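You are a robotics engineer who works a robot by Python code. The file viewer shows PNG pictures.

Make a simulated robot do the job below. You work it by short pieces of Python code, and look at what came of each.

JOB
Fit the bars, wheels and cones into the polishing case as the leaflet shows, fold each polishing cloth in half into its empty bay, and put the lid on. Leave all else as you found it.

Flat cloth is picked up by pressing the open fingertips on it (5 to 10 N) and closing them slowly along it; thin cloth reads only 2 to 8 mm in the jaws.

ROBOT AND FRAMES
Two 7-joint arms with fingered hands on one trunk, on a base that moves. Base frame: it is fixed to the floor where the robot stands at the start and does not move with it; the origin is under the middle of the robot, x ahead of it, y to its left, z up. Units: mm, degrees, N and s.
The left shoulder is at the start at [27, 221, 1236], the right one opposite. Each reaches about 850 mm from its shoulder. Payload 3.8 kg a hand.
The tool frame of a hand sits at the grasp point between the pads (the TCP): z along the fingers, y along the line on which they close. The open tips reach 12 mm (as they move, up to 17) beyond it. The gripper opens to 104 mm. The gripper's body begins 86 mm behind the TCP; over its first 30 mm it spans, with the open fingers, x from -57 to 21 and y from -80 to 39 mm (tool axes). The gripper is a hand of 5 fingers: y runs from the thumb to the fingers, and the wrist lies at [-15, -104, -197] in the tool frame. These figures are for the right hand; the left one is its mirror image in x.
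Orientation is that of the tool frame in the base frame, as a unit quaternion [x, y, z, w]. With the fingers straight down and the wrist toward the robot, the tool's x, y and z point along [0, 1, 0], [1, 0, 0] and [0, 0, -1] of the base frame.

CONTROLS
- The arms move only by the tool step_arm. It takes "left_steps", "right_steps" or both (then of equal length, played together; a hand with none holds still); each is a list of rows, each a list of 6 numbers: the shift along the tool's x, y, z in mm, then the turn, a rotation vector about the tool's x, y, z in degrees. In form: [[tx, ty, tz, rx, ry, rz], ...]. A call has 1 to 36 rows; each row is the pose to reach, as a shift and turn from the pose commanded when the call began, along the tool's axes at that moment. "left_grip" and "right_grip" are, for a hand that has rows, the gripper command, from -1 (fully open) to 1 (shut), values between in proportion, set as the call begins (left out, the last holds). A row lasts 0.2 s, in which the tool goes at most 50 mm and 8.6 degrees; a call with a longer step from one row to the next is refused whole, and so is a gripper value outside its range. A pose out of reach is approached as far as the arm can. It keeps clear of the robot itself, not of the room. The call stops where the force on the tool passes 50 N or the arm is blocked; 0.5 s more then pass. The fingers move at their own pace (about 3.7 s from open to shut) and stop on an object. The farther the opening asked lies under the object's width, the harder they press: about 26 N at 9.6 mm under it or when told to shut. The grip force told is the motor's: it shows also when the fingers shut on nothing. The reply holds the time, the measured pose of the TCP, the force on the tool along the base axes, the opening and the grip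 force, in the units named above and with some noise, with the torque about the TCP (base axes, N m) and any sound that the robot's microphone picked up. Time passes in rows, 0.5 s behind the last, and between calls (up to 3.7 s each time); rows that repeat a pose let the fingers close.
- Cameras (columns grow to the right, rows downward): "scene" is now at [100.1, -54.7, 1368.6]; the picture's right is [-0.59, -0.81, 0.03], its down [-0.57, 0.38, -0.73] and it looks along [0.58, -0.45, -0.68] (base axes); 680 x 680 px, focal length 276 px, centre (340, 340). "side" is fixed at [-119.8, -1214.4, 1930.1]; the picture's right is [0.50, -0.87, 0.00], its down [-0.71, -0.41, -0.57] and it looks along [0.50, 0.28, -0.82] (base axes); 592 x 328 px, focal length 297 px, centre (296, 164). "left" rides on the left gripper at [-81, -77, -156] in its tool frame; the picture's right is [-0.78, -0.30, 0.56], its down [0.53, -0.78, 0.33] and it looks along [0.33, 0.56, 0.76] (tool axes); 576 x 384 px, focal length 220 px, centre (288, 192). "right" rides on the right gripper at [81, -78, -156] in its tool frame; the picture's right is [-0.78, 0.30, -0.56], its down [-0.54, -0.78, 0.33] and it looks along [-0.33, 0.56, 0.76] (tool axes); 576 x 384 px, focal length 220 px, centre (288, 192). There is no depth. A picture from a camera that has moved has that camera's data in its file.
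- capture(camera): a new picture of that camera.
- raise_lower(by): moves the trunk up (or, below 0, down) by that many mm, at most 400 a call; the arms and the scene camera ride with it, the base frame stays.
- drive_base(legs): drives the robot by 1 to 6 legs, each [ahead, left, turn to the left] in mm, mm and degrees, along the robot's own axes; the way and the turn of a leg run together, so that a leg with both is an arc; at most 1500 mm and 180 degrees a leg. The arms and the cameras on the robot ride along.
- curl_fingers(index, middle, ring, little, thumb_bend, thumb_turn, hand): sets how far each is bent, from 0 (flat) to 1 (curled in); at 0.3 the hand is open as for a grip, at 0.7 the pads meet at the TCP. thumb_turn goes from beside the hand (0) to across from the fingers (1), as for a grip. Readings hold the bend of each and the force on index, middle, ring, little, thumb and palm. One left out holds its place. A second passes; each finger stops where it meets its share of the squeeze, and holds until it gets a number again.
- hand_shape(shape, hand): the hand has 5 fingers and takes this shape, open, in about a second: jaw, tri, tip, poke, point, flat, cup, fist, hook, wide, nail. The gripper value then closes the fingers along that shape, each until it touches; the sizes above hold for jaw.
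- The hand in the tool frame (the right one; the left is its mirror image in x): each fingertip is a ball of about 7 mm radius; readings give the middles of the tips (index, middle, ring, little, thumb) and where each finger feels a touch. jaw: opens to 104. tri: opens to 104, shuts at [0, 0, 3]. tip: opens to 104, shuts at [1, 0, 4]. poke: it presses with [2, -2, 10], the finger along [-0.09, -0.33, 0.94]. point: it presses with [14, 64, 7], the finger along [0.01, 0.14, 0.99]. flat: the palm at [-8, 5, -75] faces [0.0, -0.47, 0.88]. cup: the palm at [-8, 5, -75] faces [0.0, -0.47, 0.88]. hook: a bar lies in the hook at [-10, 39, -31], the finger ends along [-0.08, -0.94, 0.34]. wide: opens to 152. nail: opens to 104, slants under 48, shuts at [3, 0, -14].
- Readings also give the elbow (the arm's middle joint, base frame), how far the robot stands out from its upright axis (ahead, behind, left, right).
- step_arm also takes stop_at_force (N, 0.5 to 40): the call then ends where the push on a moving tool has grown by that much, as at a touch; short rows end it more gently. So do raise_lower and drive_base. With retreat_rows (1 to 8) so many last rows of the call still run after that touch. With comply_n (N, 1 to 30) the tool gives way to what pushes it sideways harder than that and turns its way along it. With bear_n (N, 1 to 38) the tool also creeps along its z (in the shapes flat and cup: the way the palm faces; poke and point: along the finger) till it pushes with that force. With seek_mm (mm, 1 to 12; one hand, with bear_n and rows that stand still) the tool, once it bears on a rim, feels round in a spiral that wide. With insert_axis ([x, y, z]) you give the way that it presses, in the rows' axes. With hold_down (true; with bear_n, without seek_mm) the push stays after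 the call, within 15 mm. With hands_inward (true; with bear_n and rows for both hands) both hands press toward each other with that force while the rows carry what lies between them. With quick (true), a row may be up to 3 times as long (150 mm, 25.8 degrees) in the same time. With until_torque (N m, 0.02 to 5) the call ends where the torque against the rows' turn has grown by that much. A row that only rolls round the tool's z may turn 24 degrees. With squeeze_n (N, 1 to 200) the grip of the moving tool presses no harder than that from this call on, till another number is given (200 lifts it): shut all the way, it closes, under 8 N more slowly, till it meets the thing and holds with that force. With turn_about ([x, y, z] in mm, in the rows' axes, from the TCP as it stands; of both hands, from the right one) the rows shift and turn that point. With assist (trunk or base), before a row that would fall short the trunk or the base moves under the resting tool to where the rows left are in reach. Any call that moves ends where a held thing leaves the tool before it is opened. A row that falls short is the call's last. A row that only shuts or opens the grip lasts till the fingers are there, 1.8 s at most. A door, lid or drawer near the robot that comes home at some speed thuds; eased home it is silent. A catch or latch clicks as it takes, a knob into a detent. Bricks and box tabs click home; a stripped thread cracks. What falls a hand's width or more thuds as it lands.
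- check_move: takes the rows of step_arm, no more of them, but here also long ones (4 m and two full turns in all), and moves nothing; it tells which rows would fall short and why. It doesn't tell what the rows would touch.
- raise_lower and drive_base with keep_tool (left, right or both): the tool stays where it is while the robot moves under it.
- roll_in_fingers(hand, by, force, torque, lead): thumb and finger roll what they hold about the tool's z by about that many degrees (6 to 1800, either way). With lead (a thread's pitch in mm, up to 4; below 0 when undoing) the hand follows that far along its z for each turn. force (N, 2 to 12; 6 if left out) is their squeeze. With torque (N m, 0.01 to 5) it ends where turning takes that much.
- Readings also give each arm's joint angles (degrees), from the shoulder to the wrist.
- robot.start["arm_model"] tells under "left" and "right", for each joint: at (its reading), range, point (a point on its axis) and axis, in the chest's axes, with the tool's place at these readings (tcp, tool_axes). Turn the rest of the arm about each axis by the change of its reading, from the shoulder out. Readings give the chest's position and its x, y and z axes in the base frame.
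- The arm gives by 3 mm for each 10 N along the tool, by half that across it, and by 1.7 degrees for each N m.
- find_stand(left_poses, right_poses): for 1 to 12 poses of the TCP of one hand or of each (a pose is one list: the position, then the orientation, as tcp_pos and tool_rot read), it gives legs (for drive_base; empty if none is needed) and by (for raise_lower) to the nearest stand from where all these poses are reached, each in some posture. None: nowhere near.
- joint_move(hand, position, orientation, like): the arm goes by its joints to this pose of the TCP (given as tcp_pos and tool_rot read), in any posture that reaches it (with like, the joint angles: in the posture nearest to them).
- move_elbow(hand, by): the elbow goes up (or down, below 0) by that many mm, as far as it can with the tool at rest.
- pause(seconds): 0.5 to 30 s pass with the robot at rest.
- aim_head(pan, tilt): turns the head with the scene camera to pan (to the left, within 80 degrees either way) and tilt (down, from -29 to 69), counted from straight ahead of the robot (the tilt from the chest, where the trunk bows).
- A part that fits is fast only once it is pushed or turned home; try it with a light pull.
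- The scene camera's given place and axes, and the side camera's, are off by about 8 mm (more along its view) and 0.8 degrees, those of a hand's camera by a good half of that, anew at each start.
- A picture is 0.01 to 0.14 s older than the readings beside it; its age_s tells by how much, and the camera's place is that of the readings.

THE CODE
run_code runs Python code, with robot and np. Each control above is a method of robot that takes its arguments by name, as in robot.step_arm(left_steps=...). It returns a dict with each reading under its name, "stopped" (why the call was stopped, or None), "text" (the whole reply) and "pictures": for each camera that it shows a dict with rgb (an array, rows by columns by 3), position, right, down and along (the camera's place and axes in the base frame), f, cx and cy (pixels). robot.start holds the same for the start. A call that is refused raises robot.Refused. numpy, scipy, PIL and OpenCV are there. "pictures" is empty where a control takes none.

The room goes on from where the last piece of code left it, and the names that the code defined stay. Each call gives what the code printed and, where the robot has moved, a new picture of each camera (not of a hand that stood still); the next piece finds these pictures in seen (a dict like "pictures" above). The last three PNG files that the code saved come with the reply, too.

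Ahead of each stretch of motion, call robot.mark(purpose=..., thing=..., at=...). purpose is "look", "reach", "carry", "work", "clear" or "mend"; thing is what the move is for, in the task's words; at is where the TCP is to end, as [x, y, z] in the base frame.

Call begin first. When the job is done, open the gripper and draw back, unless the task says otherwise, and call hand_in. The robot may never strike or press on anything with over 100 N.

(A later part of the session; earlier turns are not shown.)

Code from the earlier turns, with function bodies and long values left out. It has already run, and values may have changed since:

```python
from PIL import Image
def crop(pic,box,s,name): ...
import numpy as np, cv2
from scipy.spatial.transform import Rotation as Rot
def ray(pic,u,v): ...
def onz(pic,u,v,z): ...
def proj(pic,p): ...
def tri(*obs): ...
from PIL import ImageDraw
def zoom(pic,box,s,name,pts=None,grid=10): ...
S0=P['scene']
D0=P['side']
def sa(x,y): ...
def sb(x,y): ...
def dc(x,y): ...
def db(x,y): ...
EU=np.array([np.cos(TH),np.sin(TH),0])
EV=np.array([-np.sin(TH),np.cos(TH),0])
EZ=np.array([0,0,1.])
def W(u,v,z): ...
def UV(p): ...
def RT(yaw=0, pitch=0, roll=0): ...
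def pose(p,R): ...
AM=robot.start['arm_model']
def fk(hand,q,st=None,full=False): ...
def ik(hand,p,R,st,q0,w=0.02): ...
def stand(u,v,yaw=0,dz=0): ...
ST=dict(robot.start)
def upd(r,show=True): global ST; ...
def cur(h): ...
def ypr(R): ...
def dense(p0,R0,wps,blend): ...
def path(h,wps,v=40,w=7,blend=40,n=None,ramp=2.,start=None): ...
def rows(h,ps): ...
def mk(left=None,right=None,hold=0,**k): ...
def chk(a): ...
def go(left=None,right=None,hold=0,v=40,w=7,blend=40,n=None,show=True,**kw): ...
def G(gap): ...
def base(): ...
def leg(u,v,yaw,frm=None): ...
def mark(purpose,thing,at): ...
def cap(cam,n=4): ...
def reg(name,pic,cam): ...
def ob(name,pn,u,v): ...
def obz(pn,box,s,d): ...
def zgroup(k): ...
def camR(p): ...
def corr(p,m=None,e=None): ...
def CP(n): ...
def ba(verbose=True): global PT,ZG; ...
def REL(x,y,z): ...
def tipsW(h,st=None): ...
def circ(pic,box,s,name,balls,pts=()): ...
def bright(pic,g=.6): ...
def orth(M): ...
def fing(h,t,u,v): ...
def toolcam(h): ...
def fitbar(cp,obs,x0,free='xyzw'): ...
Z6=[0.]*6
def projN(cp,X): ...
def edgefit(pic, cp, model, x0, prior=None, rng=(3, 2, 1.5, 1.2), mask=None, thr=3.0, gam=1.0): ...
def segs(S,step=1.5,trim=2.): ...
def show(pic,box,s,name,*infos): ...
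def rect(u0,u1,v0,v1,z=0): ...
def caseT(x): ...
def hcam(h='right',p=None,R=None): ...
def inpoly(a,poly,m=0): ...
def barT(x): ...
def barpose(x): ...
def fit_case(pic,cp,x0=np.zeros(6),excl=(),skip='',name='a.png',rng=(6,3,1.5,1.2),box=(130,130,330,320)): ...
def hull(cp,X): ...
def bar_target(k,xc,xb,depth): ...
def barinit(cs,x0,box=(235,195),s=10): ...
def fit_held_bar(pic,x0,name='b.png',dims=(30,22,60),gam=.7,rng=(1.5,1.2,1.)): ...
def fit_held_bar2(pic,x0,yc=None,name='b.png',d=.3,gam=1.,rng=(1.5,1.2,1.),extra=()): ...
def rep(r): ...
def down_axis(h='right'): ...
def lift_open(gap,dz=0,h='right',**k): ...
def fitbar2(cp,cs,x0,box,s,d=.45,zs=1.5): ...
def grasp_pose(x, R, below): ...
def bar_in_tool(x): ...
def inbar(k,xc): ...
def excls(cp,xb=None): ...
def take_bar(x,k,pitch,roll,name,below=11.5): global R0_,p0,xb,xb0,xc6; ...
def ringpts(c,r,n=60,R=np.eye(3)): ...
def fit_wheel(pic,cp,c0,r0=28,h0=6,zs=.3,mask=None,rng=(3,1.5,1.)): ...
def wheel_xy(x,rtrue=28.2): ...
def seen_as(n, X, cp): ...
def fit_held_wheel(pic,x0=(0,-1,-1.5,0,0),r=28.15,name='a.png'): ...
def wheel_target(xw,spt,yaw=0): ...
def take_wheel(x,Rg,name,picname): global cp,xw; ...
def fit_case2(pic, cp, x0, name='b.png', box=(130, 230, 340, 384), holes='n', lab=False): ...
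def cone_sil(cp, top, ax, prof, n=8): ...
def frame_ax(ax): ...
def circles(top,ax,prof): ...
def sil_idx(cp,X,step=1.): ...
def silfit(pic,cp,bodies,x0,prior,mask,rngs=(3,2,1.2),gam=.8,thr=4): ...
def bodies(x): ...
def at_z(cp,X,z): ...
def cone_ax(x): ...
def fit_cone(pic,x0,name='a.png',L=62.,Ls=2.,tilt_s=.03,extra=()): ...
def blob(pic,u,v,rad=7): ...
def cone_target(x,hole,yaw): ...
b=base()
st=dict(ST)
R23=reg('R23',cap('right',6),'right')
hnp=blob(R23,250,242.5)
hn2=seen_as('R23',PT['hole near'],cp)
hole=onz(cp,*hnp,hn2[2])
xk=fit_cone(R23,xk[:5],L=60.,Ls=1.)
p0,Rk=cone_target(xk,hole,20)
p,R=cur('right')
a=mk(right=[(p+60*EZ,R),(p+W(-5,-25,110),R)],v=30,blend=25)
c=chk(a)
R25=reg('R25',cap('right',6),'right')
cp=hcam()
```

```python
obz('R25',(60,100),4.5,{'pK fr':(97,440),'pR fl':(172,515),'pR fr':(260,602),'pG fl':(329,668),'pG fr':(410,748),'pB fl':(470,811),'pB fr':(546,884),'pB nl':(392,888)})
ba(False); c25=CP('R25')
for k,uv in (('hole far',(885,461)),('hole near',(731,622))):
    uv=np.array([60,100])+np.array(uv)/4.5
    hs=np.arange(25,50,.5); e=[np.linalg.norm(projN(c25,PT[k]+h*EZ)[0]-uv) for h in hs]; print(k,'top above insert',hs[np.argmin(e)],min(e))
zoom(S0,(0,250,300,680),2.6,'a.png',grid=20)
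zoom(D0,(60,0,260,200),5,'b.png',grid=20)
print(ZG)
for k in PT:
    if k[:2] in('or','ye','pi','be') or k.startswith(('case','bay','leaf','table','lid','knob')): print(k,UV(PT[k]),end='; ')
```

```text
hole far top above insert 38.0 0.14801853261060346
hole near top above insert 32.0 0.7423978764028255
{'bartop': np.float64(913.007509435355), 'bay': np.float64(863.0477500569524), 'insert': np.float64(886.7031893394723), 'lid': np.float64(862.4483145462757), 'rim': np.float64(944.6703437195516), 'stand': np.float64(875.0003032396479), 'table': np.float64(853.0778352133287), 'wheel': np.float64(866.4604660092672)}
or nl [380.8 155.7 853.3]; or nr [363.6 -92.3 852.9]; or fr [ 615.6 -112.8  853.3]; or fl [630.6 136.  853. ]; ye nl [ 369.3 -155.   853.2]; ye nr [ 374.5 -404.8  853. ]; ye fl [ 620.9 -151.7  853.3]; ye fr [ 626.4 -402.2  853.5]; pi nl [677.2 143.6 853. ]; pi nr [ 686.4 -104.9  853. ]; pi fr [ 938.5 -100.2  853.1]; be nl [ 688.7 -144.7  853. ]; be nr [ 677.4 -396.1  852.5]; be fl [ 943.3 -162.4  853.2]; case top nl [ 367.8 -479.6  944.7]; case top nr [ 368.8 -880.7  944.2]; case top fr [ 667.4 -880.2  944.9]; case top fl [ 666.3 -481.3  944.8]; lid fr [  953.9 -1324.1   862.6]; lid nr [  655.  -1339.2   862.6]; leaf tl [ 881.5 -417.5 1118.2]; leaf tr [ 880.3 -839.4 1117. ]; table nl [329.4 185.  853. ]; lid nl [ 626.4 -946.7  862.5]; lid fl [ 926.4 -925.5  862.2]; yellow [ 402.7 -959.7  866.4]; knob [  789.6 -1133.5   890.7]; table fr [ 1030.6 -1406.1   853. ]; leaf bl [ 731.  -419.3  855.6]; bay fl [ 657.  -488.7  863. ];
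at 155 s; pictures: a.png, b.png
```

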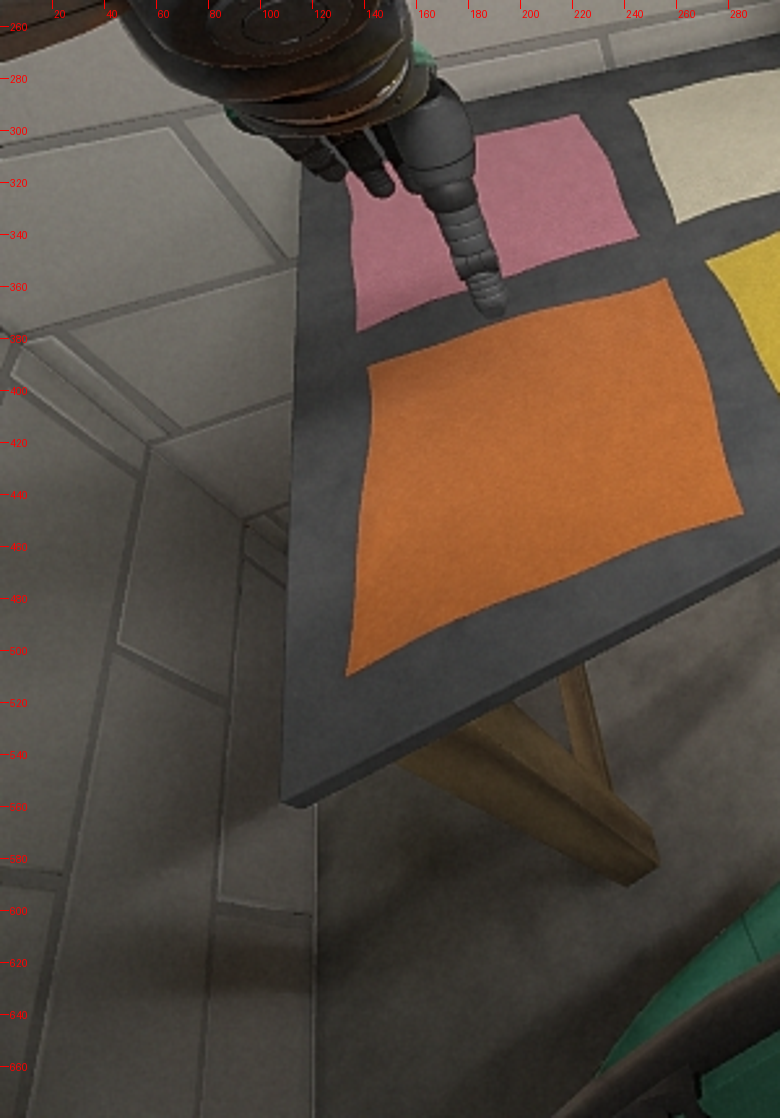

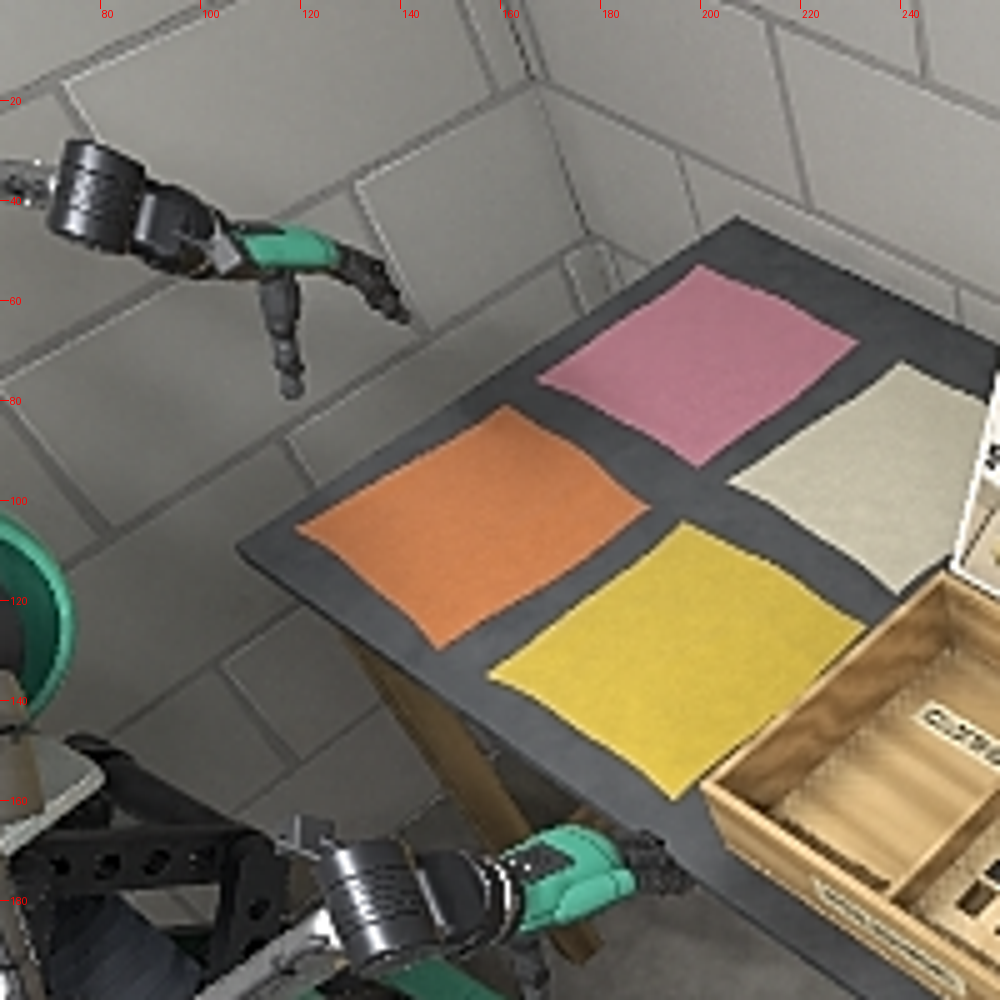

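```python
S3=reg('S3',cap('scene',8),'scene'); c3=corr(S3)
for k in ('hole far','hole near'): print(k,projN(c3,PT[k]+37*EZ))
zoom(S3,(200,280,310,390),9,'a.png',pts=[projN(c3,PT[k]+37*EZ)[0] for k in('hole far','hole near','pB fr','pR fl')]+[projN(c3,PT['spindle top'])[0]])
c0=CP('S0')
print([UV(onz(c0,317/2.6,250+y/2.6,0)) for y in (810,950,1110)])
print(UV(tri((c0,148/2.6,250+446/2.6),(CP('D0'),60+597/5,237/5))[0]))
```

```text
hole far [[250.2 290.6]]
hole near [[264.6 307.6]]
[array([664.1, 538.7,   0. ]), array([497.6, 537.6,   0. ]), array([343.7, 536.6,   0. ])]
[954.7 472.8 647.8]
at 155 s; pictures: a.png
```

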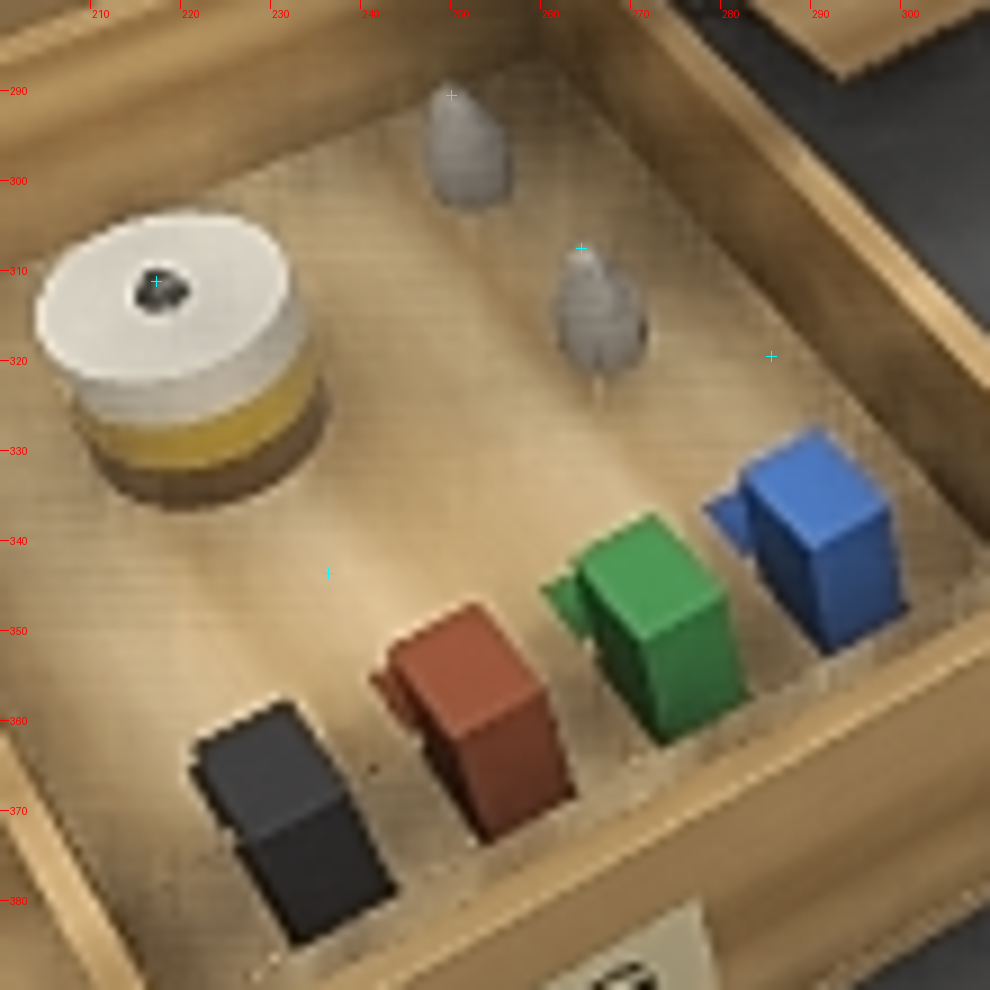

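```python
for k,a_,b_ in (('hole far',(885,461),(447,97)),('hole near',(731,622),(583,258))):
    X,e=tri((c25,60+a_[0]/4.5,100+a_[1]/4.5),(c3,200+b_[0]/9+.4,280+b_[1]/9-.5)); print(k,UV(X-PT[k]),e)
def RL(yaw,pitch=0,roll=0): return RT(yaw,pitch,-roll)   # mirrored roll for the left hand
def marg(h,q):
    m=AM[h]['range']; return min(min(q[i]-m[i][0],m[i][1]-q[i]) for i in range(7))
def best(h,p,R,st,seeds):
    out=[]
    for s_ in seeds:
        q,e,a_=ik(h,p,R,st,s_); out.append((e+3*a_,q))
    return min(out,key=lambda t:round(t[0]))
SR=[[35,55,-35,90,50,-40,-30],[50,30,-40,90,20,-70,-20]]; SLs=[[60,55,-50,90,50,-50,-30]]
print(AM['left']['axis'],AM['left']['point'])
q,e,a_=ik('left',W(440,-278,865),RT(-90),stand(50,-400),ST['left_joint angles']); print(q,e,a_)
```

```text
hole far [ 0.7 -0.2 37.3] [0.1, 0.1]
hole near [-4.9  0.9 39.6] [0.1, 0.1]
[[0.0, -1.0, 0.0001], [-0.0292, 0.0001, 0.9996], [-0.942, -0.3345, -0.0275], [0.0926, -0.1803, -0.9792], [-0.0217, 0.9829, -0.183], [-0.7511, -0.1369, -0.6459], [-0.6526, 0.0056, 0.7577]] [[39.9, 152.2, 0.2], [39.9, 221.2, 0.2], [122.4, 250.5, 2.6], [324.5, 291.5, 14.2], [356.2, 189.5, 36.0], [361.1, -29.7, 76.8], [397.0, -30.0, 35.1]]
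[ 51.3  56.6 -69.3 107.3  93.1 -56.2 -52.4] 0.009522064961414861 0.008121649590395661
at 155 s; pictures: none, as the robot has not moved
```

```python
def pair(u,v,z,rot=0,sep=80,roll=0,yl=0,yr=0,lean=0):
    Rz=Rot.from_euler('z',rot,degrees=True).as_matrix(); d=Rz@EU
    Lr=Rot.from_rotvec(np.radians(roll)*(Rz@EV)*-1).as_matrix()@Rot.from_rotvec(np.radians(-lean)*d).as_matrix()
    c=W(u,v,z)
    return (c+sep*d,Lr@RT(rot-90+yl)),(c-sep*d,Lr@RT(rot+90+yr))
def fs(*prs):
    r=robot.find_stand(left_poses=[pose(*p[0]) for p in prs],right_poses=[pose(*p[1]) for p in prs]); 
    b=base().copy()
    if r.get('legs') is not None:
        for l in r['legs']:
            a=np.radians(b[2]); b[0]+=l[0]*np.cos(a)-l[1]*np.sin(a); b[1]+=l[0]*np.sin(a)+l[1]*np.cos(a); b[2]+=l[2]
        return b,r['by']
    return r['text']
print(UV(pair(498,-278,865,roll=20,lean=10)[0][1]@[0,0,-100.]))
print('yellow+bay',fs(pair(498,-278,865),pair(518,-606,880)))
print('orange',fs(pair(497,21,865)))
for roll in (0,15,25):
    print('beige',roll,fs(pair(810,-279,865,-3,roll=roll)),'pink',fs(pair(807,22,865,2,roll=roll)))
def evalst(S,prs,dz=0):
    st=stand(*S,dz=dz); out=[]
    for nm,pr in prs.items():
        for h,(p,R),seed in (('left',pr[0],[51,56,-69,100,93,-56,-52]),('right',pr[1],[30,55,-55,100,80,-45,-52])):
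            q,e,a_=ik(h,p,R,st,seed); print('  ',nm,h,np.round(q).astype(int),round(e,1),round(a_,1),'elbow',UV(fk(h,q,st,True)[2][3]).round())
for S in [(60,-425,0),(60,-400,-15)]:
    print(S); evalst(S,{'yel':pair(498,-278,865),'up':pair(510,-420,1100),'bay':pair(518,-606,880,lean=10)})
```

```text
[-33.7  17.4  92.5]
yellow+bay (array([ 157.1, -546.3,    0.5]), 0.0)
orange (array([ 154.5, -246.3,    0.5]), 0.0)
beige 0 (array([ 230.2, -320.7,  -14.5]), -100.0) pink legs: None
by: None
beige 15 (array([ 230.2, -320.7,  -14.5]), -100.0) pink (array([ 228.9, -170.7,    0.5]), -100.0)
beige 25 (array([ 230.8, -395.7,  -14.5]), -100.0) pink (array([ 228.9, -170.7,    0.5]), -100.0)
(60, -425, 0)
   yel left [ 60  39 -66  72 100 -68 -70] 0.0 0.0 elbow [ 296.  -40. 1111.]
   yel right [ 47  12 -69  94  59 -64 -23] 0.0 0.0 elbow [ 296. -681. 1033.]
   up left [ 84  24 -65  73 101 -80 -43] 0.0 0.0 elbow [ 364. -111. 1205.]
   up right [ 70  35 -54 115  92 -82 -16] 0.0 0.0 elbow [ 326. -794. 1151.]
   bay left [ 68 -12 -67  28  97 -56 -69] 0.1 0.0 elbow [ 345. -291. 1127.]
   bay right [ 41  60 -54 113  84 -70 -49] 0.0 0.0 elbow [ 202. -887. 1115.]
(60, -400, -15)
   yel left [ 51  62 -63  90 104 -58 -63] 0.0 0.0 elbow [ 330.   10. 1136.]
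   yel right [ 50   1 -74  84  65 -66 -34] 0.0 0.0 elbow [ 246. -653. 1042.]
   up left [ 80  44 -61  90 100 -78 -33] 0.0 0.0 elbow [ 408.  -72. 1196.]
   up right [ 74  20 -59 103  94 -84 -27] 0.0 0.0 elbow [ 271. -765. 1155.]
   bay left [ 63  13 -68  57  93 -49 -50] 0.0 0.0 elbow [ 402. -220. 1100.]
   bay right [ 52  41 -61  98  83 -78 -58] 0.0 0.0 elbow [ 165. -835. 1089.]
at 155 s; pictures: scene, side
```

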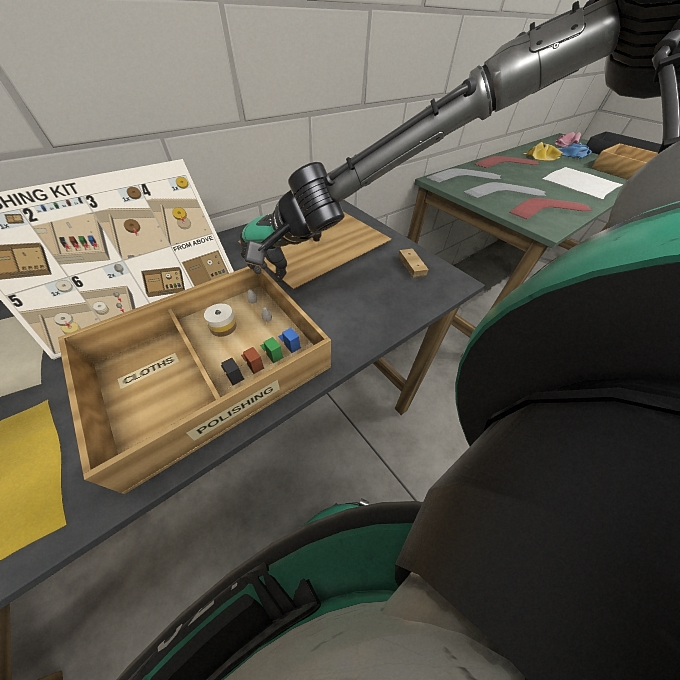

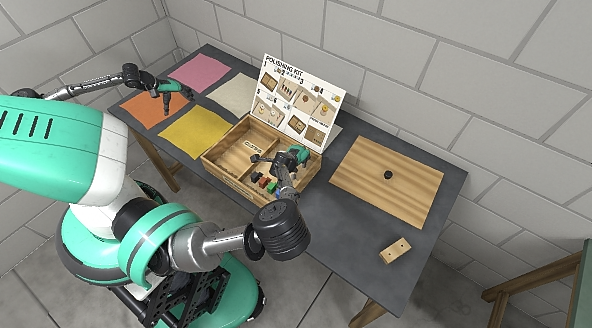

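```python
def evalst(S,prs,dz=0):
    st=stand(*S,dz=dz); out=[]
    for nm,pr in prs.items():
        for h,(p,R),seed in (('left',pr[0],[51,56,-69,100,93,-56,-52]),('right',pr[1],[45,30,-55,100,70,-55,-30])):
            q,e,a_=ik(h,p,R,st,seed); print('  ',nm,h,np.round(q).astype(int),round(e,1),round(a_,1),'elbow',UV(fk(h,q,st,True)[2][3]).round())
S=(85,-420,-5)
evalst(S,{'yel':pair(498,-278,865,sep=88),'up':pair(510,-420,1080,sep=88),'bay':pair(518,-606,880,sep=88)})
st=stand(*S); p,R=cur('right')
qa,e,_=ik('right',p,R,st,ST['right_joint angles']); print(qa,e)
pe,Re=W(430,-400,1040),RT(70)
qb,e2,_=ik('right',pe,Re,st,[45,35,-50,110,60,-60,-20]); print(qb,e2)
for t in np.linspace(0,1,9):
    pp,RR,pts=fk('right',qa+(qb-qa)*t,st,True); d=(pe-p)/np.linalg.norm(pe-p); s_=np.clip((pp-p)@d,0,np.linalg.norm(pe-p)); print(round(t,2),UV(pp),ypr(RR),UV(pts[3]),round(np.linalg.norm(pp-p-d*s_)))
```

```text
yel left [ 55  50 -65  84 101 -63 -65] 0.0 0.0 elbow [ 320.  -11. 1118.]
   yel right [ 46  10 -72  97  57 -65 -22] 0.0 0.0 elbow [ 295. -683. 1027.]
   up left [ 80  34 -64  85  99 -77 -37] 0.0 0.0 elbow [ 396.  -84. 1189.]
   up right [ 64  30 -53 119  87 -84 -16] 0.0 0.0 elbow [ 319. -789. 1121.]
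   bay left [ 69  -3 -74  45  88 -57 -49] 0.0 0.0 elbow [ 395. -267. 1124.]
   bay right [ 34  60 -49 113  92 -66 -59] 0.0 0.0 elbow [ 172. -893. 1105.]
[-36.7  85.2  34.9 113.3  77.7 -40.2  -3.4] 0.016020358316154334
[ 54.9  27.3 -53.5 123.9  65.1 -83.4   3.9] 0.0034639160139429445
0.0 [ 535.7 -846.5 1014. ] [19.8  9.   9.3] [  80.6 -935.  1214.4] 0
0.12 [ 514.3 -838.1  987.8] [16.6  7.   3.8] [  67.5 -929.5 1179.6] 33
0.25 [ 504.  -802.4  965.3] [16.5  5.5 -2.4] [  69.2 -919.3 1141. ] 56
0.38 [ 502.6 -744.4  953.1] [19.7  4.7 -8.1] [  86.1 -904.6 1103.9] 67
0.5 [ 504.2 -671.6  955.3] [ 26.1   4.9 -12.4] [ 117.  -885.6 1073.2] 69
0.62 [ 501.3 -592.5  971.3] [ 35.1   5.6 -14.1] [ 158.9 -862.7 1053.5] 62
0.75 [ 488.1 -515.9  995.9] [ 46.1   5.9 -12.5] [ 207.5 -836.2 1047.6] 47
0.88 [ 463.1 -449.7 1021.2] [58.2  4.4 -7.6] [ 257.8 -806.5 1057. ] 26
1.0 [ 430. -400. 1040.] [70.  0. -0.] [ 304.6 -774.1 1081.3] 0
at 155 s; pictures: none, as the robot has not moved
```

```python
SHOWH=['left','right']
mark('reach','yellow polishing cloth',W(410,-278,865))
r=upd(robot.drive_base(legs=[leg(85,-420,-5)],keep_tool='right')); print(base())
r=upd(robot.aim_head(pan=8,tilt=48),False)
print(UV(ST['right_elbow']),UV(ST['left_elbow']))
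S4=reg('S4',cap('scene',6),'scene'); L4=reg('L4',cap('left',4),'left')
```

```text
t 160.1 stopped: None
  left uvz [ 552.5 -159.2 1080.2] ypr [-15.2  -0.   -0. ] F [ 0.2 -0.1  0.4] gap 103.7 gf 0.0 ff [0.1, 0.0, 0.0, 0.0, 0.0, 0.0] q [ 71  87 -61 126  75 -64  32]
  right uvz [ 537.5 -842.  1014.1] ypr [20.1  9.2  9.3] F [-0.2 -0.2  0.3] gap 29.4 gf 0.0 ff [0.0, 0.0, 0.0, 0.0, 0.1, 0.0] q [-15 132 -16 113  52   4  55]
[  86.5 -415.2   -5.3]
[ 157.1 -867.5 1410.1] [ 201.2   88.1 1237.9]
at 162 s; pictures: scene, right, left, side
```

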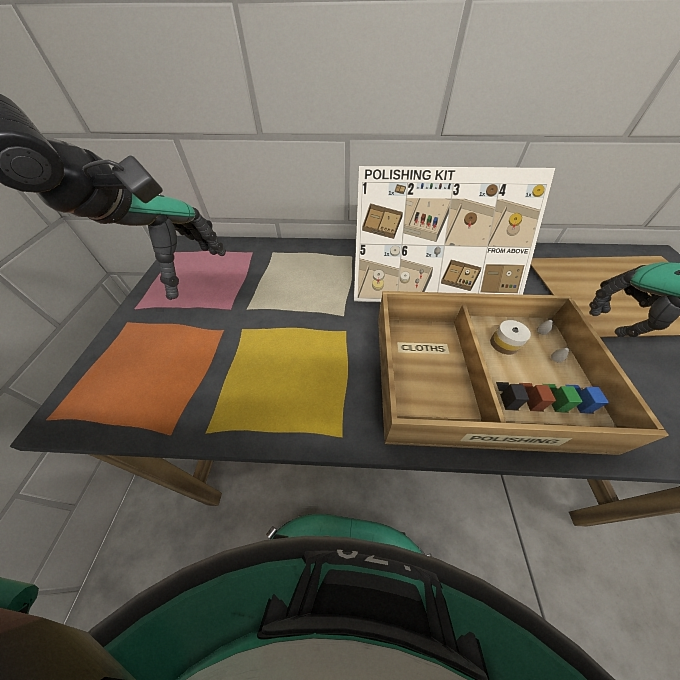

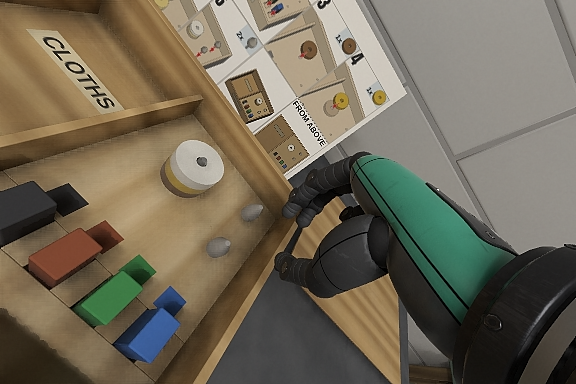

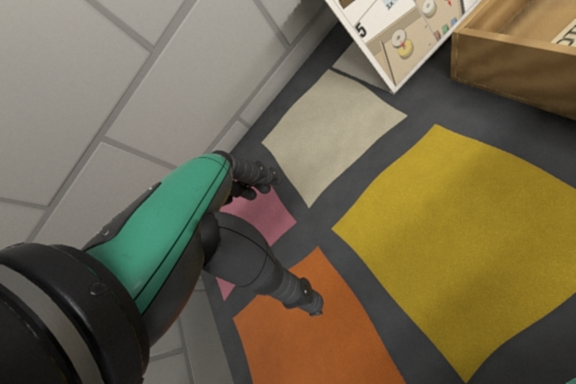

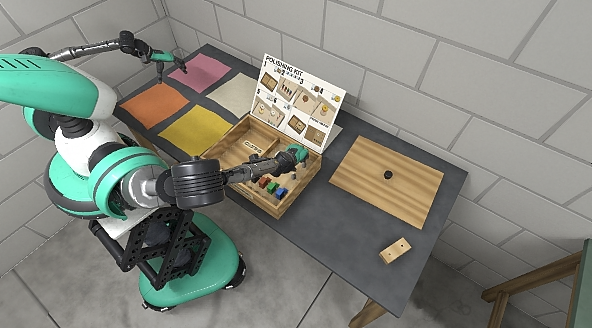

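```python
def simjm(h,pe,Re,seed,verbose=True):
    p,R=cur(h); qa=np.array(ST[h+'_joint angles']); qb,e2,_=ik(h,pe,Re,ST,seed); print(qb,round(e2,1))
    for t in np.linspace(0,1,9):
        pp,RR,pts=fk(h,qa+(qb-qa)*t,ST,True); d=(pe-p)/np.linalg.norm(pe-p); s_=np.clip((pp-p)@d,0,np.linalg.norm(pe-p))
        if verbose: print('  ',round(t,2),UV(pp),ypr(RR),UV(pts[3]),round(np.linalg.norm(pp-p-d*s_)))
    return qb
qb=simjm('right',W(420,-380,1030),RT(75),[45,35,-50,110,60,-60,-20])
qb=simjm('right',W(420,-400,1060),RT(75),[55,45,-60,110,70,-60,-10])
```

```text
[ 53.8  25.6 -55.8 123.   65.2 -82.   -0.1] 0.0
   0.0 [ 537.3 -842.3 1014.6] [20.   9.3  9.2] [ 157.7 -867.7 1410. ] 0
   0.12 [ 522.6 -870.4  994.5] [11.1 10.8  7.9] [ 117.8 -902.5 1363.2] 37
   0.25 [ 511.2 -859.9  961.3] [5.8 9.6 4.1] [  94.9 -923.8 1303.2] 62
   0.38 [ 508.2 -811.3  929.4] [ 5.5  6.6 -0.8] [  92.7 -930.6 1237.7] 88
   0.5 [ 510.7 -732.5  912.7] [10.9  3.6 -5.7] [ 111.6 -922.7 1175. ] 105
   0.62 [ 509.9 -636.   918.4] [21.6  1.9 -9.4] [ 148.7 -900.4 1122.9] 105
   0.75 [ 496.8 -536.7  945.5] [ 36.7   1.9 -10.3] [ 198.5 -864.7 1087.7] 87
   0.88 [ 466.3 -448.2  986.3] [54.9  2.2 -7.2] [ 253.4 -817.3 1072.9] 50
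   1.0 [ 420. -380. 1030.] [75.  0. -0.] [ 305.1 -760.5 1079. ] 0
[ 66.3  33.5 -61.3 124.7  76.2 -75.8   2.9] 0.0
   0.0 [ 537.3 -842.3 1014.6] [20.   9.3  9.2] [ 157.7 -867.7 1410. ] 0
   0.12 [ 525.5 -870.5 1005.9] [10.4 11.9  7.3] [ 115.  -900.1 1368.7] 32
   0.25 [ 517.8 -860.1  983. ] [ 4.4 11.7  2.6] [  90.9 -921.2 1313.8] 41
   0.38 [ 519.  -812.1  960.6] [ 3.8  9.5 -3.2] [  89.2 -930.3 1253.6] 58
   0.5 [ 524.5 -734.1  952.1] [ 9.1  7.1 -8.5] [ 110.1 -926.9 1197. ] 74
   0.62 [ 524.1 -639.1  963.7] [ 20.    5.8 -11.9] [ 150.4 -911.2 1152.2] 80
   0.75 [ 507.6 -542.8  992.4] [ 35.6   5.6 -12. ] [ 203.7 -883.6 1125.5] 70
   0.88 [ 471.3 -459.6 1028.2] [54.5  4.6 -7.8] [ 261.9 -845.1 1120.2] 42
   1.0 [ 420. -400. 1060.] [75.  0. -0.] [ 316.1 -797.1 1136.1] 0
at 162 s; pictures: none, as the robot has not moved
```

```python
r=upd(robot.move_elbow(hand='right',by=-330)); print(UV(ST['right_elbow']))
r=upd(robot.hand_shape(shape='tri',hand='left'),False); print(r['left_fingertips'])
zoom(S4,(30,230,400,460),3.5,'a.png',grid=20,pts=[projN(corr(S4),PT[k])[0] for k in PT if k[:3] in('or ','ye ','pi ','be ')])
```

```text
t 164.1 stopped: None
  left uvz [ 551.7 -159.7 1080.5] ypr [-15.2  -0.   -0. ] F [-0.2 -0.   0.8] gap 103.7 gf 0.1 ff [0.0, 0.1, 0.0, 0.1, 0.0, 0.1] q [ 71  87 -61 126  75 -65  32]
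  right uvz [ 537.  -842.2 1013.7] ypr [19.9  9.   9.3] F [-0.7  0.2  0.2] gap 29.4 gf 0.0 ff [0.0, 0.0, 0.0, 0.0, 0.1, 0.0] q [-10 121 -14 113 -73   8 173]
  extra {'right hand out of reach, approached as far as the arm can': 'row 1'}
[ 131.4 -894.8 1374.1]
[[-7.8, 58.3, 2.9], [9.1, 59.0, 4.2], [26.5, -8.1, -49.8], [37.3, -8.9, -56.6], [0.4, -60.5, 1.5]]
at 165 s; pictures: scene, side, a.png
```

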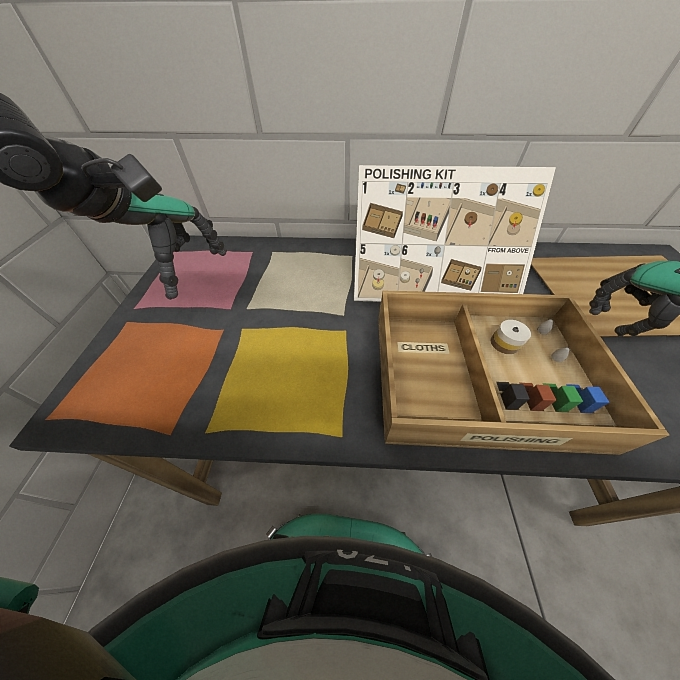

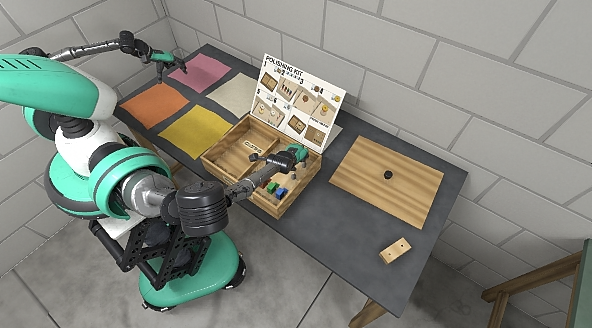

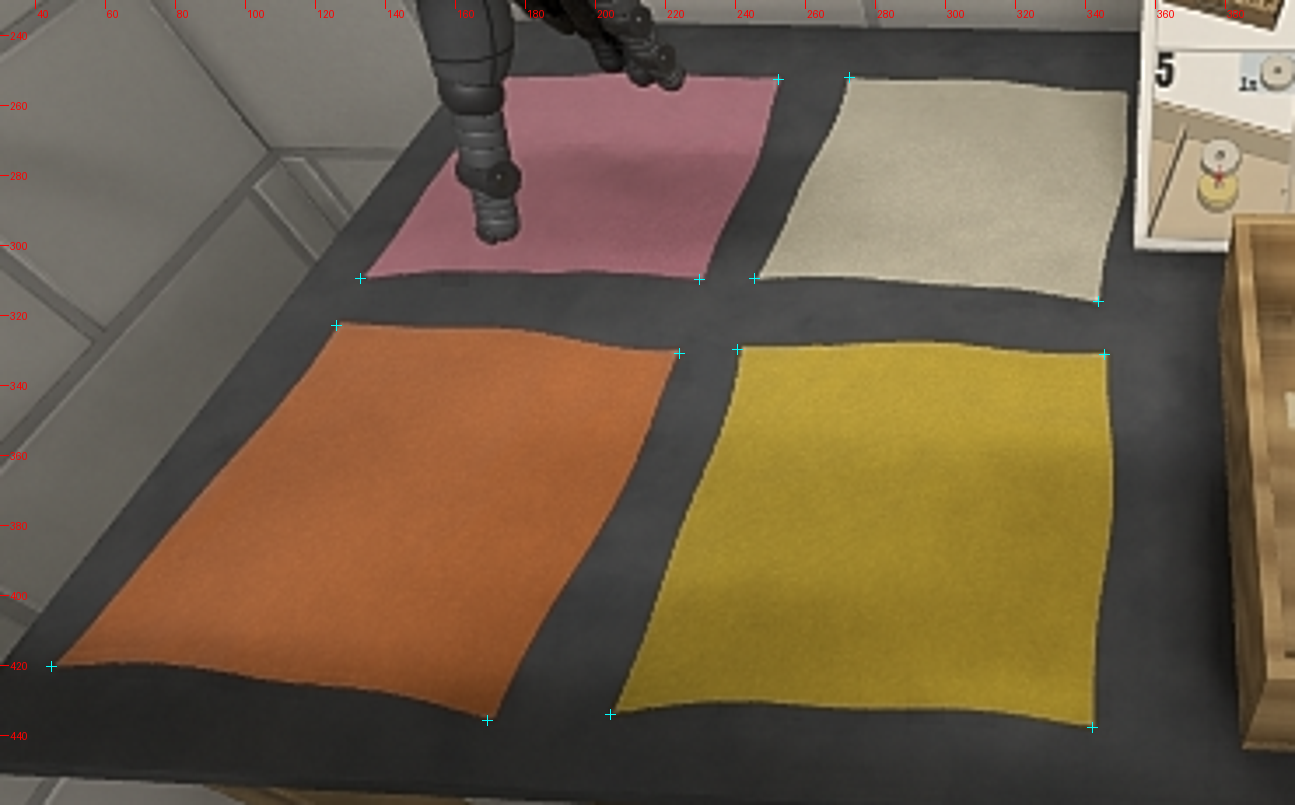

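```python
for pe,yw,seed in ((W(450,-480,1120),55,[60,45,-55,115,60,-70,10]),(W(480,-620,1120),40,[50,55,-50,120,55,-65,20]),(W(440,-420,1130),65,[75,50,-60,120,75,-70,10])):
    qb=simjm('right',pe,RT(yw),seed)
```

```text
[ 67.9  43.5 -49.1 128.3  78.3 -83.3  15.7] 0.0
   0.0 [ 536.8 -842.  1014.7] [19.8  9.   9.2] [ 130.6 -895.6 1373.5] 0
   0.12 [ 572.6 -819.9 1064.6] [15.8 28.5  3.9] [ 102.  -914.5 1335.1] 60
   0.25 [ 601.4 -818.7 1112. ] [ 4.3 43.3 -2.5] [  89.  -926.3 1289.8] 114
   0.38 [ 619.5 -820.9 1135.3] [-12.1  48.6 -12. ] [  93.1 -930.7 1243.2] 144
   0.5 [ 629.3 -800.2 1130.5] [-21.9  43.7 -17.5] [ 113.7 -927.5 1201.1] 146
   0.62 [ 627.3 -739.8 1112.8] [-18.2  33.3 -15.7] [ 148.3 -916.7 1168.6] 133
   0.75 [ 601.  -646.3 1101.8] [ -2.4  21.6 -10.8] [ 192.7 -898.3 1149.6] 114
   0.88 [ 540.  -548.5 1106. ] [22.8 10.7 -5.2] [ 241.6 -872.7 1146.5] 72
   1.0 [ 450. -480. 1120.] [55.  0.  0.] [ 289.4 -840.3 1159.6] 0
[ 57.7  65.7 -36.2 126.9  85.  -78.2   8.9] 0.0
   0.0 [ 536.8 -842.  1014.7] [19.8  9.   9.2] [ 130.6 -895.6 1373.5] 0
   0.12 [ 574.1 -822.4 1071.5] [18.  27.1  6.8] [ 105.9 -909.5 1348.2] 63
   0.25 [ 601.4 -828.9 1127.1] [10.1 41.6  5.2] [  90.5 -920.  1317.8] 123
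   0.38 [ 614.  -847.7 1160. ] [-3.  48.4  0.8] [  85.2 -927.  1285.1] 160
   0.5 [ 614.9 -855.6 1161.6] [-14.4  45.7  -3.2] [  90.4 -930.4 1252.9] 164
   0.62 [ 606.5 -832.6 1141. ] [-16.   35.6  -2.8] [ 105.4 -930.1 1224. ] 137
   0.75 [ 585.4 -774.3 1118.1] [-6.7 22.3 -0.5] [ 129.1 -926.  1200.8] 96
   0.88 [ 544.1 -695.1 1109.6] [12.3  9.4  0.7] [ 159.5 -918.  1185.5] 51
   1.0 [ 480. -620. 1120.] [40. -0.  0.] [ 194.3 -906.1 1179.4] 0
[ 80.4  36.6 -61.3 123.2  83.8 -77.1  13.6] 0.0
   0.0 [ 536.8 -842.  1014.7] [19.8  9.   9.2] [ 130.6 -895.6 1373.5] 0
   0.12 [ 571.3 -827.  1062.6] [14.2 28.3  2.8] [  98.8 -916.  1331.1] 58
   0.25 [ 601.5 -825.5 1105.3] [ 1.5 42.5 -5.6] [  87.1 -927.7 1280.7] 110
   0.38 [ 624.6 -818.4 1124.6] [-14.6  46.8 -16.6] [  97.1 -930.6 1230.6] 139
   0.5 [ 641.6 -780.2 1121. ] [-21.9  41.5 -22.2] [ 127.  -924.3 1188.6] 149
   0.62 [ 644.  -698.6 1111.2] [-15.   32.1 -20.3] [ 172.  -909.  1161.5] 150
   0.75 [ 614.3 -588.  1110.7] [  4.1  22.2 -14.5] [ 225.4 -884.8 1153.5] 136
   0.88 [ 542.1 -483.4 1120.1] [32.  12.3 -6.9] [ 279.1 -852.1 1166.1] 86
   1.0 [ 440. -420. 1130.] [65.  0.  0.] [ 325.3 -811.8 1197.5] 0
at 165 s; pictures: none, as the robot has not moved
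```

```python
pe,Re=W(450,-480,1110),RT(55)
qb=simjm('right',pe,Re,[60,40,-50,125,68,-78,14],False)
po=pose(pe,Re)
r=upd(robot.joint_move(hand='right',position=po[:3],orientation=po[3:],like=[float(x) for x in qb])); print(UV(ST['right_elbow']))
obz('S4',(30,230),3.5,{'or nl':(54,665),'or nr':(493,721),'or fr':(680,352),'or fl':(340,322),'ye nl':(613,713),'ye nr':(1096,727),'ye fr':(1106,353),'ye fl':(741,348),'pi nl':(364,276),'pi nr':(703,278),'pi fr':(779,77),'be nl':(757,278),'be nr':(1100,301),'be fl':(849,78),'be fr':(1127,92)})
ba(False)
for c_ in('ye','or','be','pi'): print(c_,[UV(PT[c_+' '+k]) for k in('nl','nr','fr','fl') if c_+' '+k in PT])
```

```text
[ 63.7  42.2 -46.7 128.8  75.6 -84.8  14.8] 0.0
t 168.7 stopped: None
  left uvz [ 551.8 -159.5 1080.6] ypr [-15.2  -0.   -0. ] F [ 0.2 -0.3  0.3] gap 102.1 gf 0.1 ff [0.0, 0.0, 0.0, 0.0, 0.0, 0.1] q [ 71  87 -61 126  75 -64  32]
  right uvz [ 449.4 -480.2 1110. ] ypr [55.1  0.   0.1] F [0.1 0.1 0.1] gap 29.4 gf 0.0 ff [0.0, 0.0, 0.0, 0.0, 0.0, 0.0] q [ 63  42 -46 129  75 -85  15]
[ 286.4 -835.3 1141.8]
ye [array([ 370.1, -155.1,  852.9]), array([ 375.1, -405.4,  852.5]), array([ 627.7, -402.1,  853.1]), array([ 622. , -152. ,  852.7])]
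or [array([381.6, 156. , 853. ]), array([364.3, -92.6, 852.1]), array([ 616.4, -112.7,  853. ]), array([632.4, 136.2, 852.5])]
be [array([ 689.7, -145.1,  852.5]), array([ 677.9, -396. ,  852.1]), array([ 930.1, -409.2,  852.6]), array([ 943. , -162.1,  852.8])]
pi [array([678.9, 143.7, 852.5]), array([ 687.7, -105.3,  852.4]), array([ 939.5, -100. ,  852.8])]
at 169 s; pictures: scene, right, side
```

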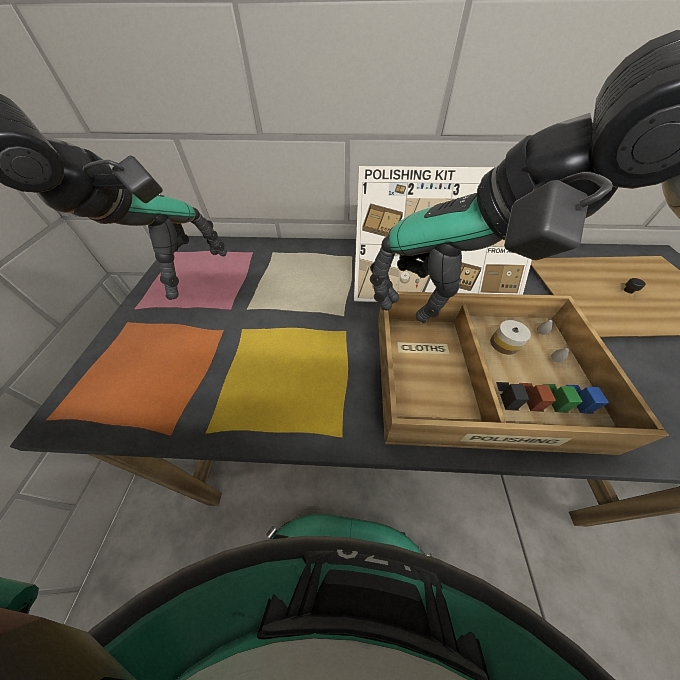

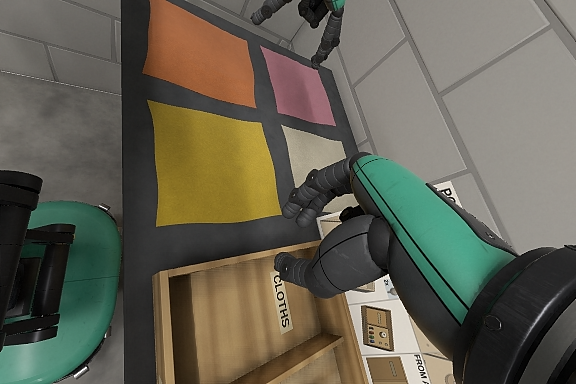

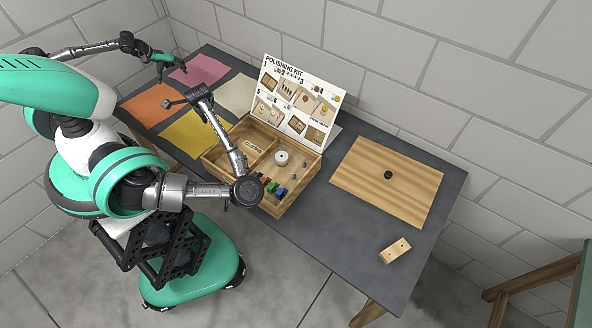

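```python
def topview(pic,cp,u0,u1,v0,v1,z,res=1.):
    us=np.arange(u1,u0,-res);vs=np.arange(v1,v0,-res);V,U=np.meshgrid(vs,us)
    X=U[...,None]*EU+V[...,None]*EV+z*EZ; a=projN(cp,X.reshape(-1,3)).reshape(U.shape+(2,)).astype(np.float32)-.5
    return cv2.remap(pic['rgb'],a[...,0],a[...,1],cv2.INTER_CUBIC),us,vs
def cloth_line(pic,cp,c,z=853.5,tol=None):
    im,us,vs=topview(pic,cp,c[0]-160,c[0]+160,c[1]-150,c[1]+150,z)
    g=im.astype(float).max(-1); m=(g>(np.median(g[130:190,120:180])+np.percentile(g,3))/2*.9).astype(np.uint8)
    n,lab=cv2.connectedComponents(cv2.morphologyEx(m,cv2.MORPH_OPEN,np.ones((5,5)))); m=lab==lab[160,150]
    out=[]
    for du in (88,0,-88):
        i=int(160-du); j=np.where(m[i])[0]; out.append((us[i],(vs[j[0]]+vs[j[-1]])/2,len(j)))
    j=int(round(vs[0]-out[1][1])); i=np.where(m[:,j])[0]
    return out,(us[i[-1]],us[i[0]]),m.sum()
c4=CP('S4')
CL={'ye':(499,-279),'or':(499,22),'be':(810,-278),'pi':(809,22)}
for k,c_ in CL.items(): print(k,cloth_line(S4,c4,c_))
PL,PR=pair(503,-279,885,rot=.7,sep=88)
a=mk(left=[(PL[0]+W(0,30,110),RT(-75)),PL],right=[(PR[0]+W(10,-50,130),RT(80)),PR],v=35,blend=60)
chk(a)
```

```text
ye ([(np.float64(587.0), np.float64(-281.5), 248), (np.float64(499.0), np.float64(-283.5), 254), (np.float64(411.0), np.float64(-281.0), 247)], (np.float64(379.0), np.float64(633.0)), np.int64(62780))
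or ([(np.float64(587.0), np.float64(11.0), 247), (np.float64(499.0), np.float64(16.0), 257), (np.float64(411.0), np.float64(27.0), 249)], (np.float64(379.0), np.float64(632.0)), np.int64(62666))
be ([(np.float64(898.0), np.float64(-286.0), 247), (np.float64(810.0), np.float64(-282.5), 254), (np.float64(722.0), np.float64(-274.0), 249)], (np.float64(687.0), np.float64(941.0)), np.int64(62690))
pi ([(np.float64(897.0), np.float64(14.0), 239), (np.float64(809.0), np.float64(16.5), 209), (np.float64(721.0), np.float64(17.5), 227)], (np.float64(686.0), np.float64(920.0)), np.int64(56712))
14 rows: every row is in reach
left fingertips at the last pose, as now bent (base frame): [[541.0, -402.0, 882.0], [557.0, -404.0, 881.0], [580.0, -341.0, 940.0], [592.0, -341.0, 947.0], [561.0, -285.0, 883.0]]
right fingertips at the last pose, as now bent (base frame): [[374.0, -303.0, 881.0], [390.0, -306.0, 881.0], [404.0, -336.0, 941.0], [416.0, -339.0, 947.0], [378.0, -349.0, 882.0]]
at 169 s; pictures: scene, side
```

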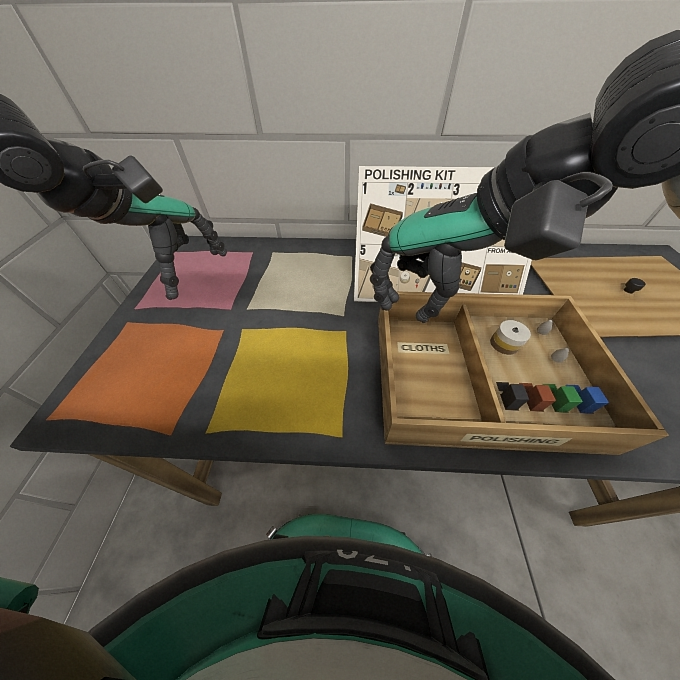

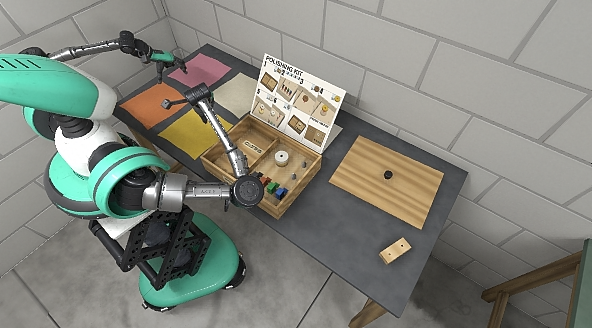

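```python
PL,PR=pair(506,-281.3,882,rot=0,sep=88)
a=mk(left=[(PL[0]+W(0,30,110),RT(-75)),PL],right=[(PR[0]+W(10,-50,130),RT(80)),PR],v=35,blend=60)
r=upd(robot.step_arm(**a,left_grip=G(50),right_grip=G(50)))
print(r['left_fingertips'],r['right_fingertips'],UV(r['left_elbow']),UV(r['right_elbow']))
Lp=cap('left');Rp=cap('right');Sp=cap('scene')
def tv(pics,box,z,name,s=2,pts=()):
    ims=[]
    for pic,cp_ in pics:
        im,us,vs=topview(pic,cp_,*box,z,1./s); I=Image.fromarray(im); d=ImageDraw.Draw(I)
        for u in range(int(box[0]//50+1)*50,int(box[1]),50): d.line([(0,(box[1]-u)*s),(10,(box[1]-u)*s)],fill=(255,0,0)); d.text((12,(box[1]-u)*s-5),str(u),fill=(255,0,0))
        for v in range(int(box[2]//50+1)*50,int(box[3]),50): d.line([((box[3]-v)*s,0),((box[3]-v)*s,10)],fill=(255,0,0)); d.text(((box[3]-v)*s-10,12),str(v),fill=(255,0,0))
        for p in pts:
            x,y=(box[3]-p[1])*s,(box[1]-p[0])*s; d.line([(x-6,y),(x+6,y)],fill=(0,255,255));d.line([(x,y-6),(x,y+6)],fill=(0,255,255))
        ims.append(np.array(I))
    Image.fromarray(np.concatenate(ims,1)).save(name)
tv([(Lp,hcam('left')),(Rp,hcam('right'))],(350,660,-440,-120),853.5,'a.png',pts=[UV(PT['ye '+k]) for k in('nl','nr','fr','fl')]+[UV(cur(h)[0]) for h in('left','right')])
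```

```text
t 171.9 stopped: None
  left uvz [ 594.1 -281.   881.6] ypr [-90.1  -0.2   0. ] F [ 0.3 -0.1  0.6] gap 49.1 gf 0.0 ff [0.0, 0.1, 0.0, 0.1, 0.0, 0.1] q [ 59  50 -68  83 102 -63 -64]
  right uvz [ 418.6 -280.6  882.4] ypr [89.9 -0.1 -0.3] F [-0.1 -0.5  0.1] gap 49.1 gf 0.1 ff [0.0, 0.0, 0.0, 0.0, 0.0, 0.1] q [ 52  12 -75  98  62 -63 -20]
[[-9.2, 32.1, 3.5], [9.6, 32.5, 4.1], [24.8, -7.2, -55.2], [37.5, -8.3, -61.4], [0.0, -32.8, 2.8]] [[9.2, 31.4, 4.2], [-7.9, 32.0, 3.5], [-25.3, -6.6, -55.8], [-36.9, -8.6, -61.9], [-0.1, -32.4, 3.1]] [ 330.3   -9.5 1131.2] [ 312.4 -689.3 1052.9]
at 172 s; pictures: scene, right, left, side, a.png
```

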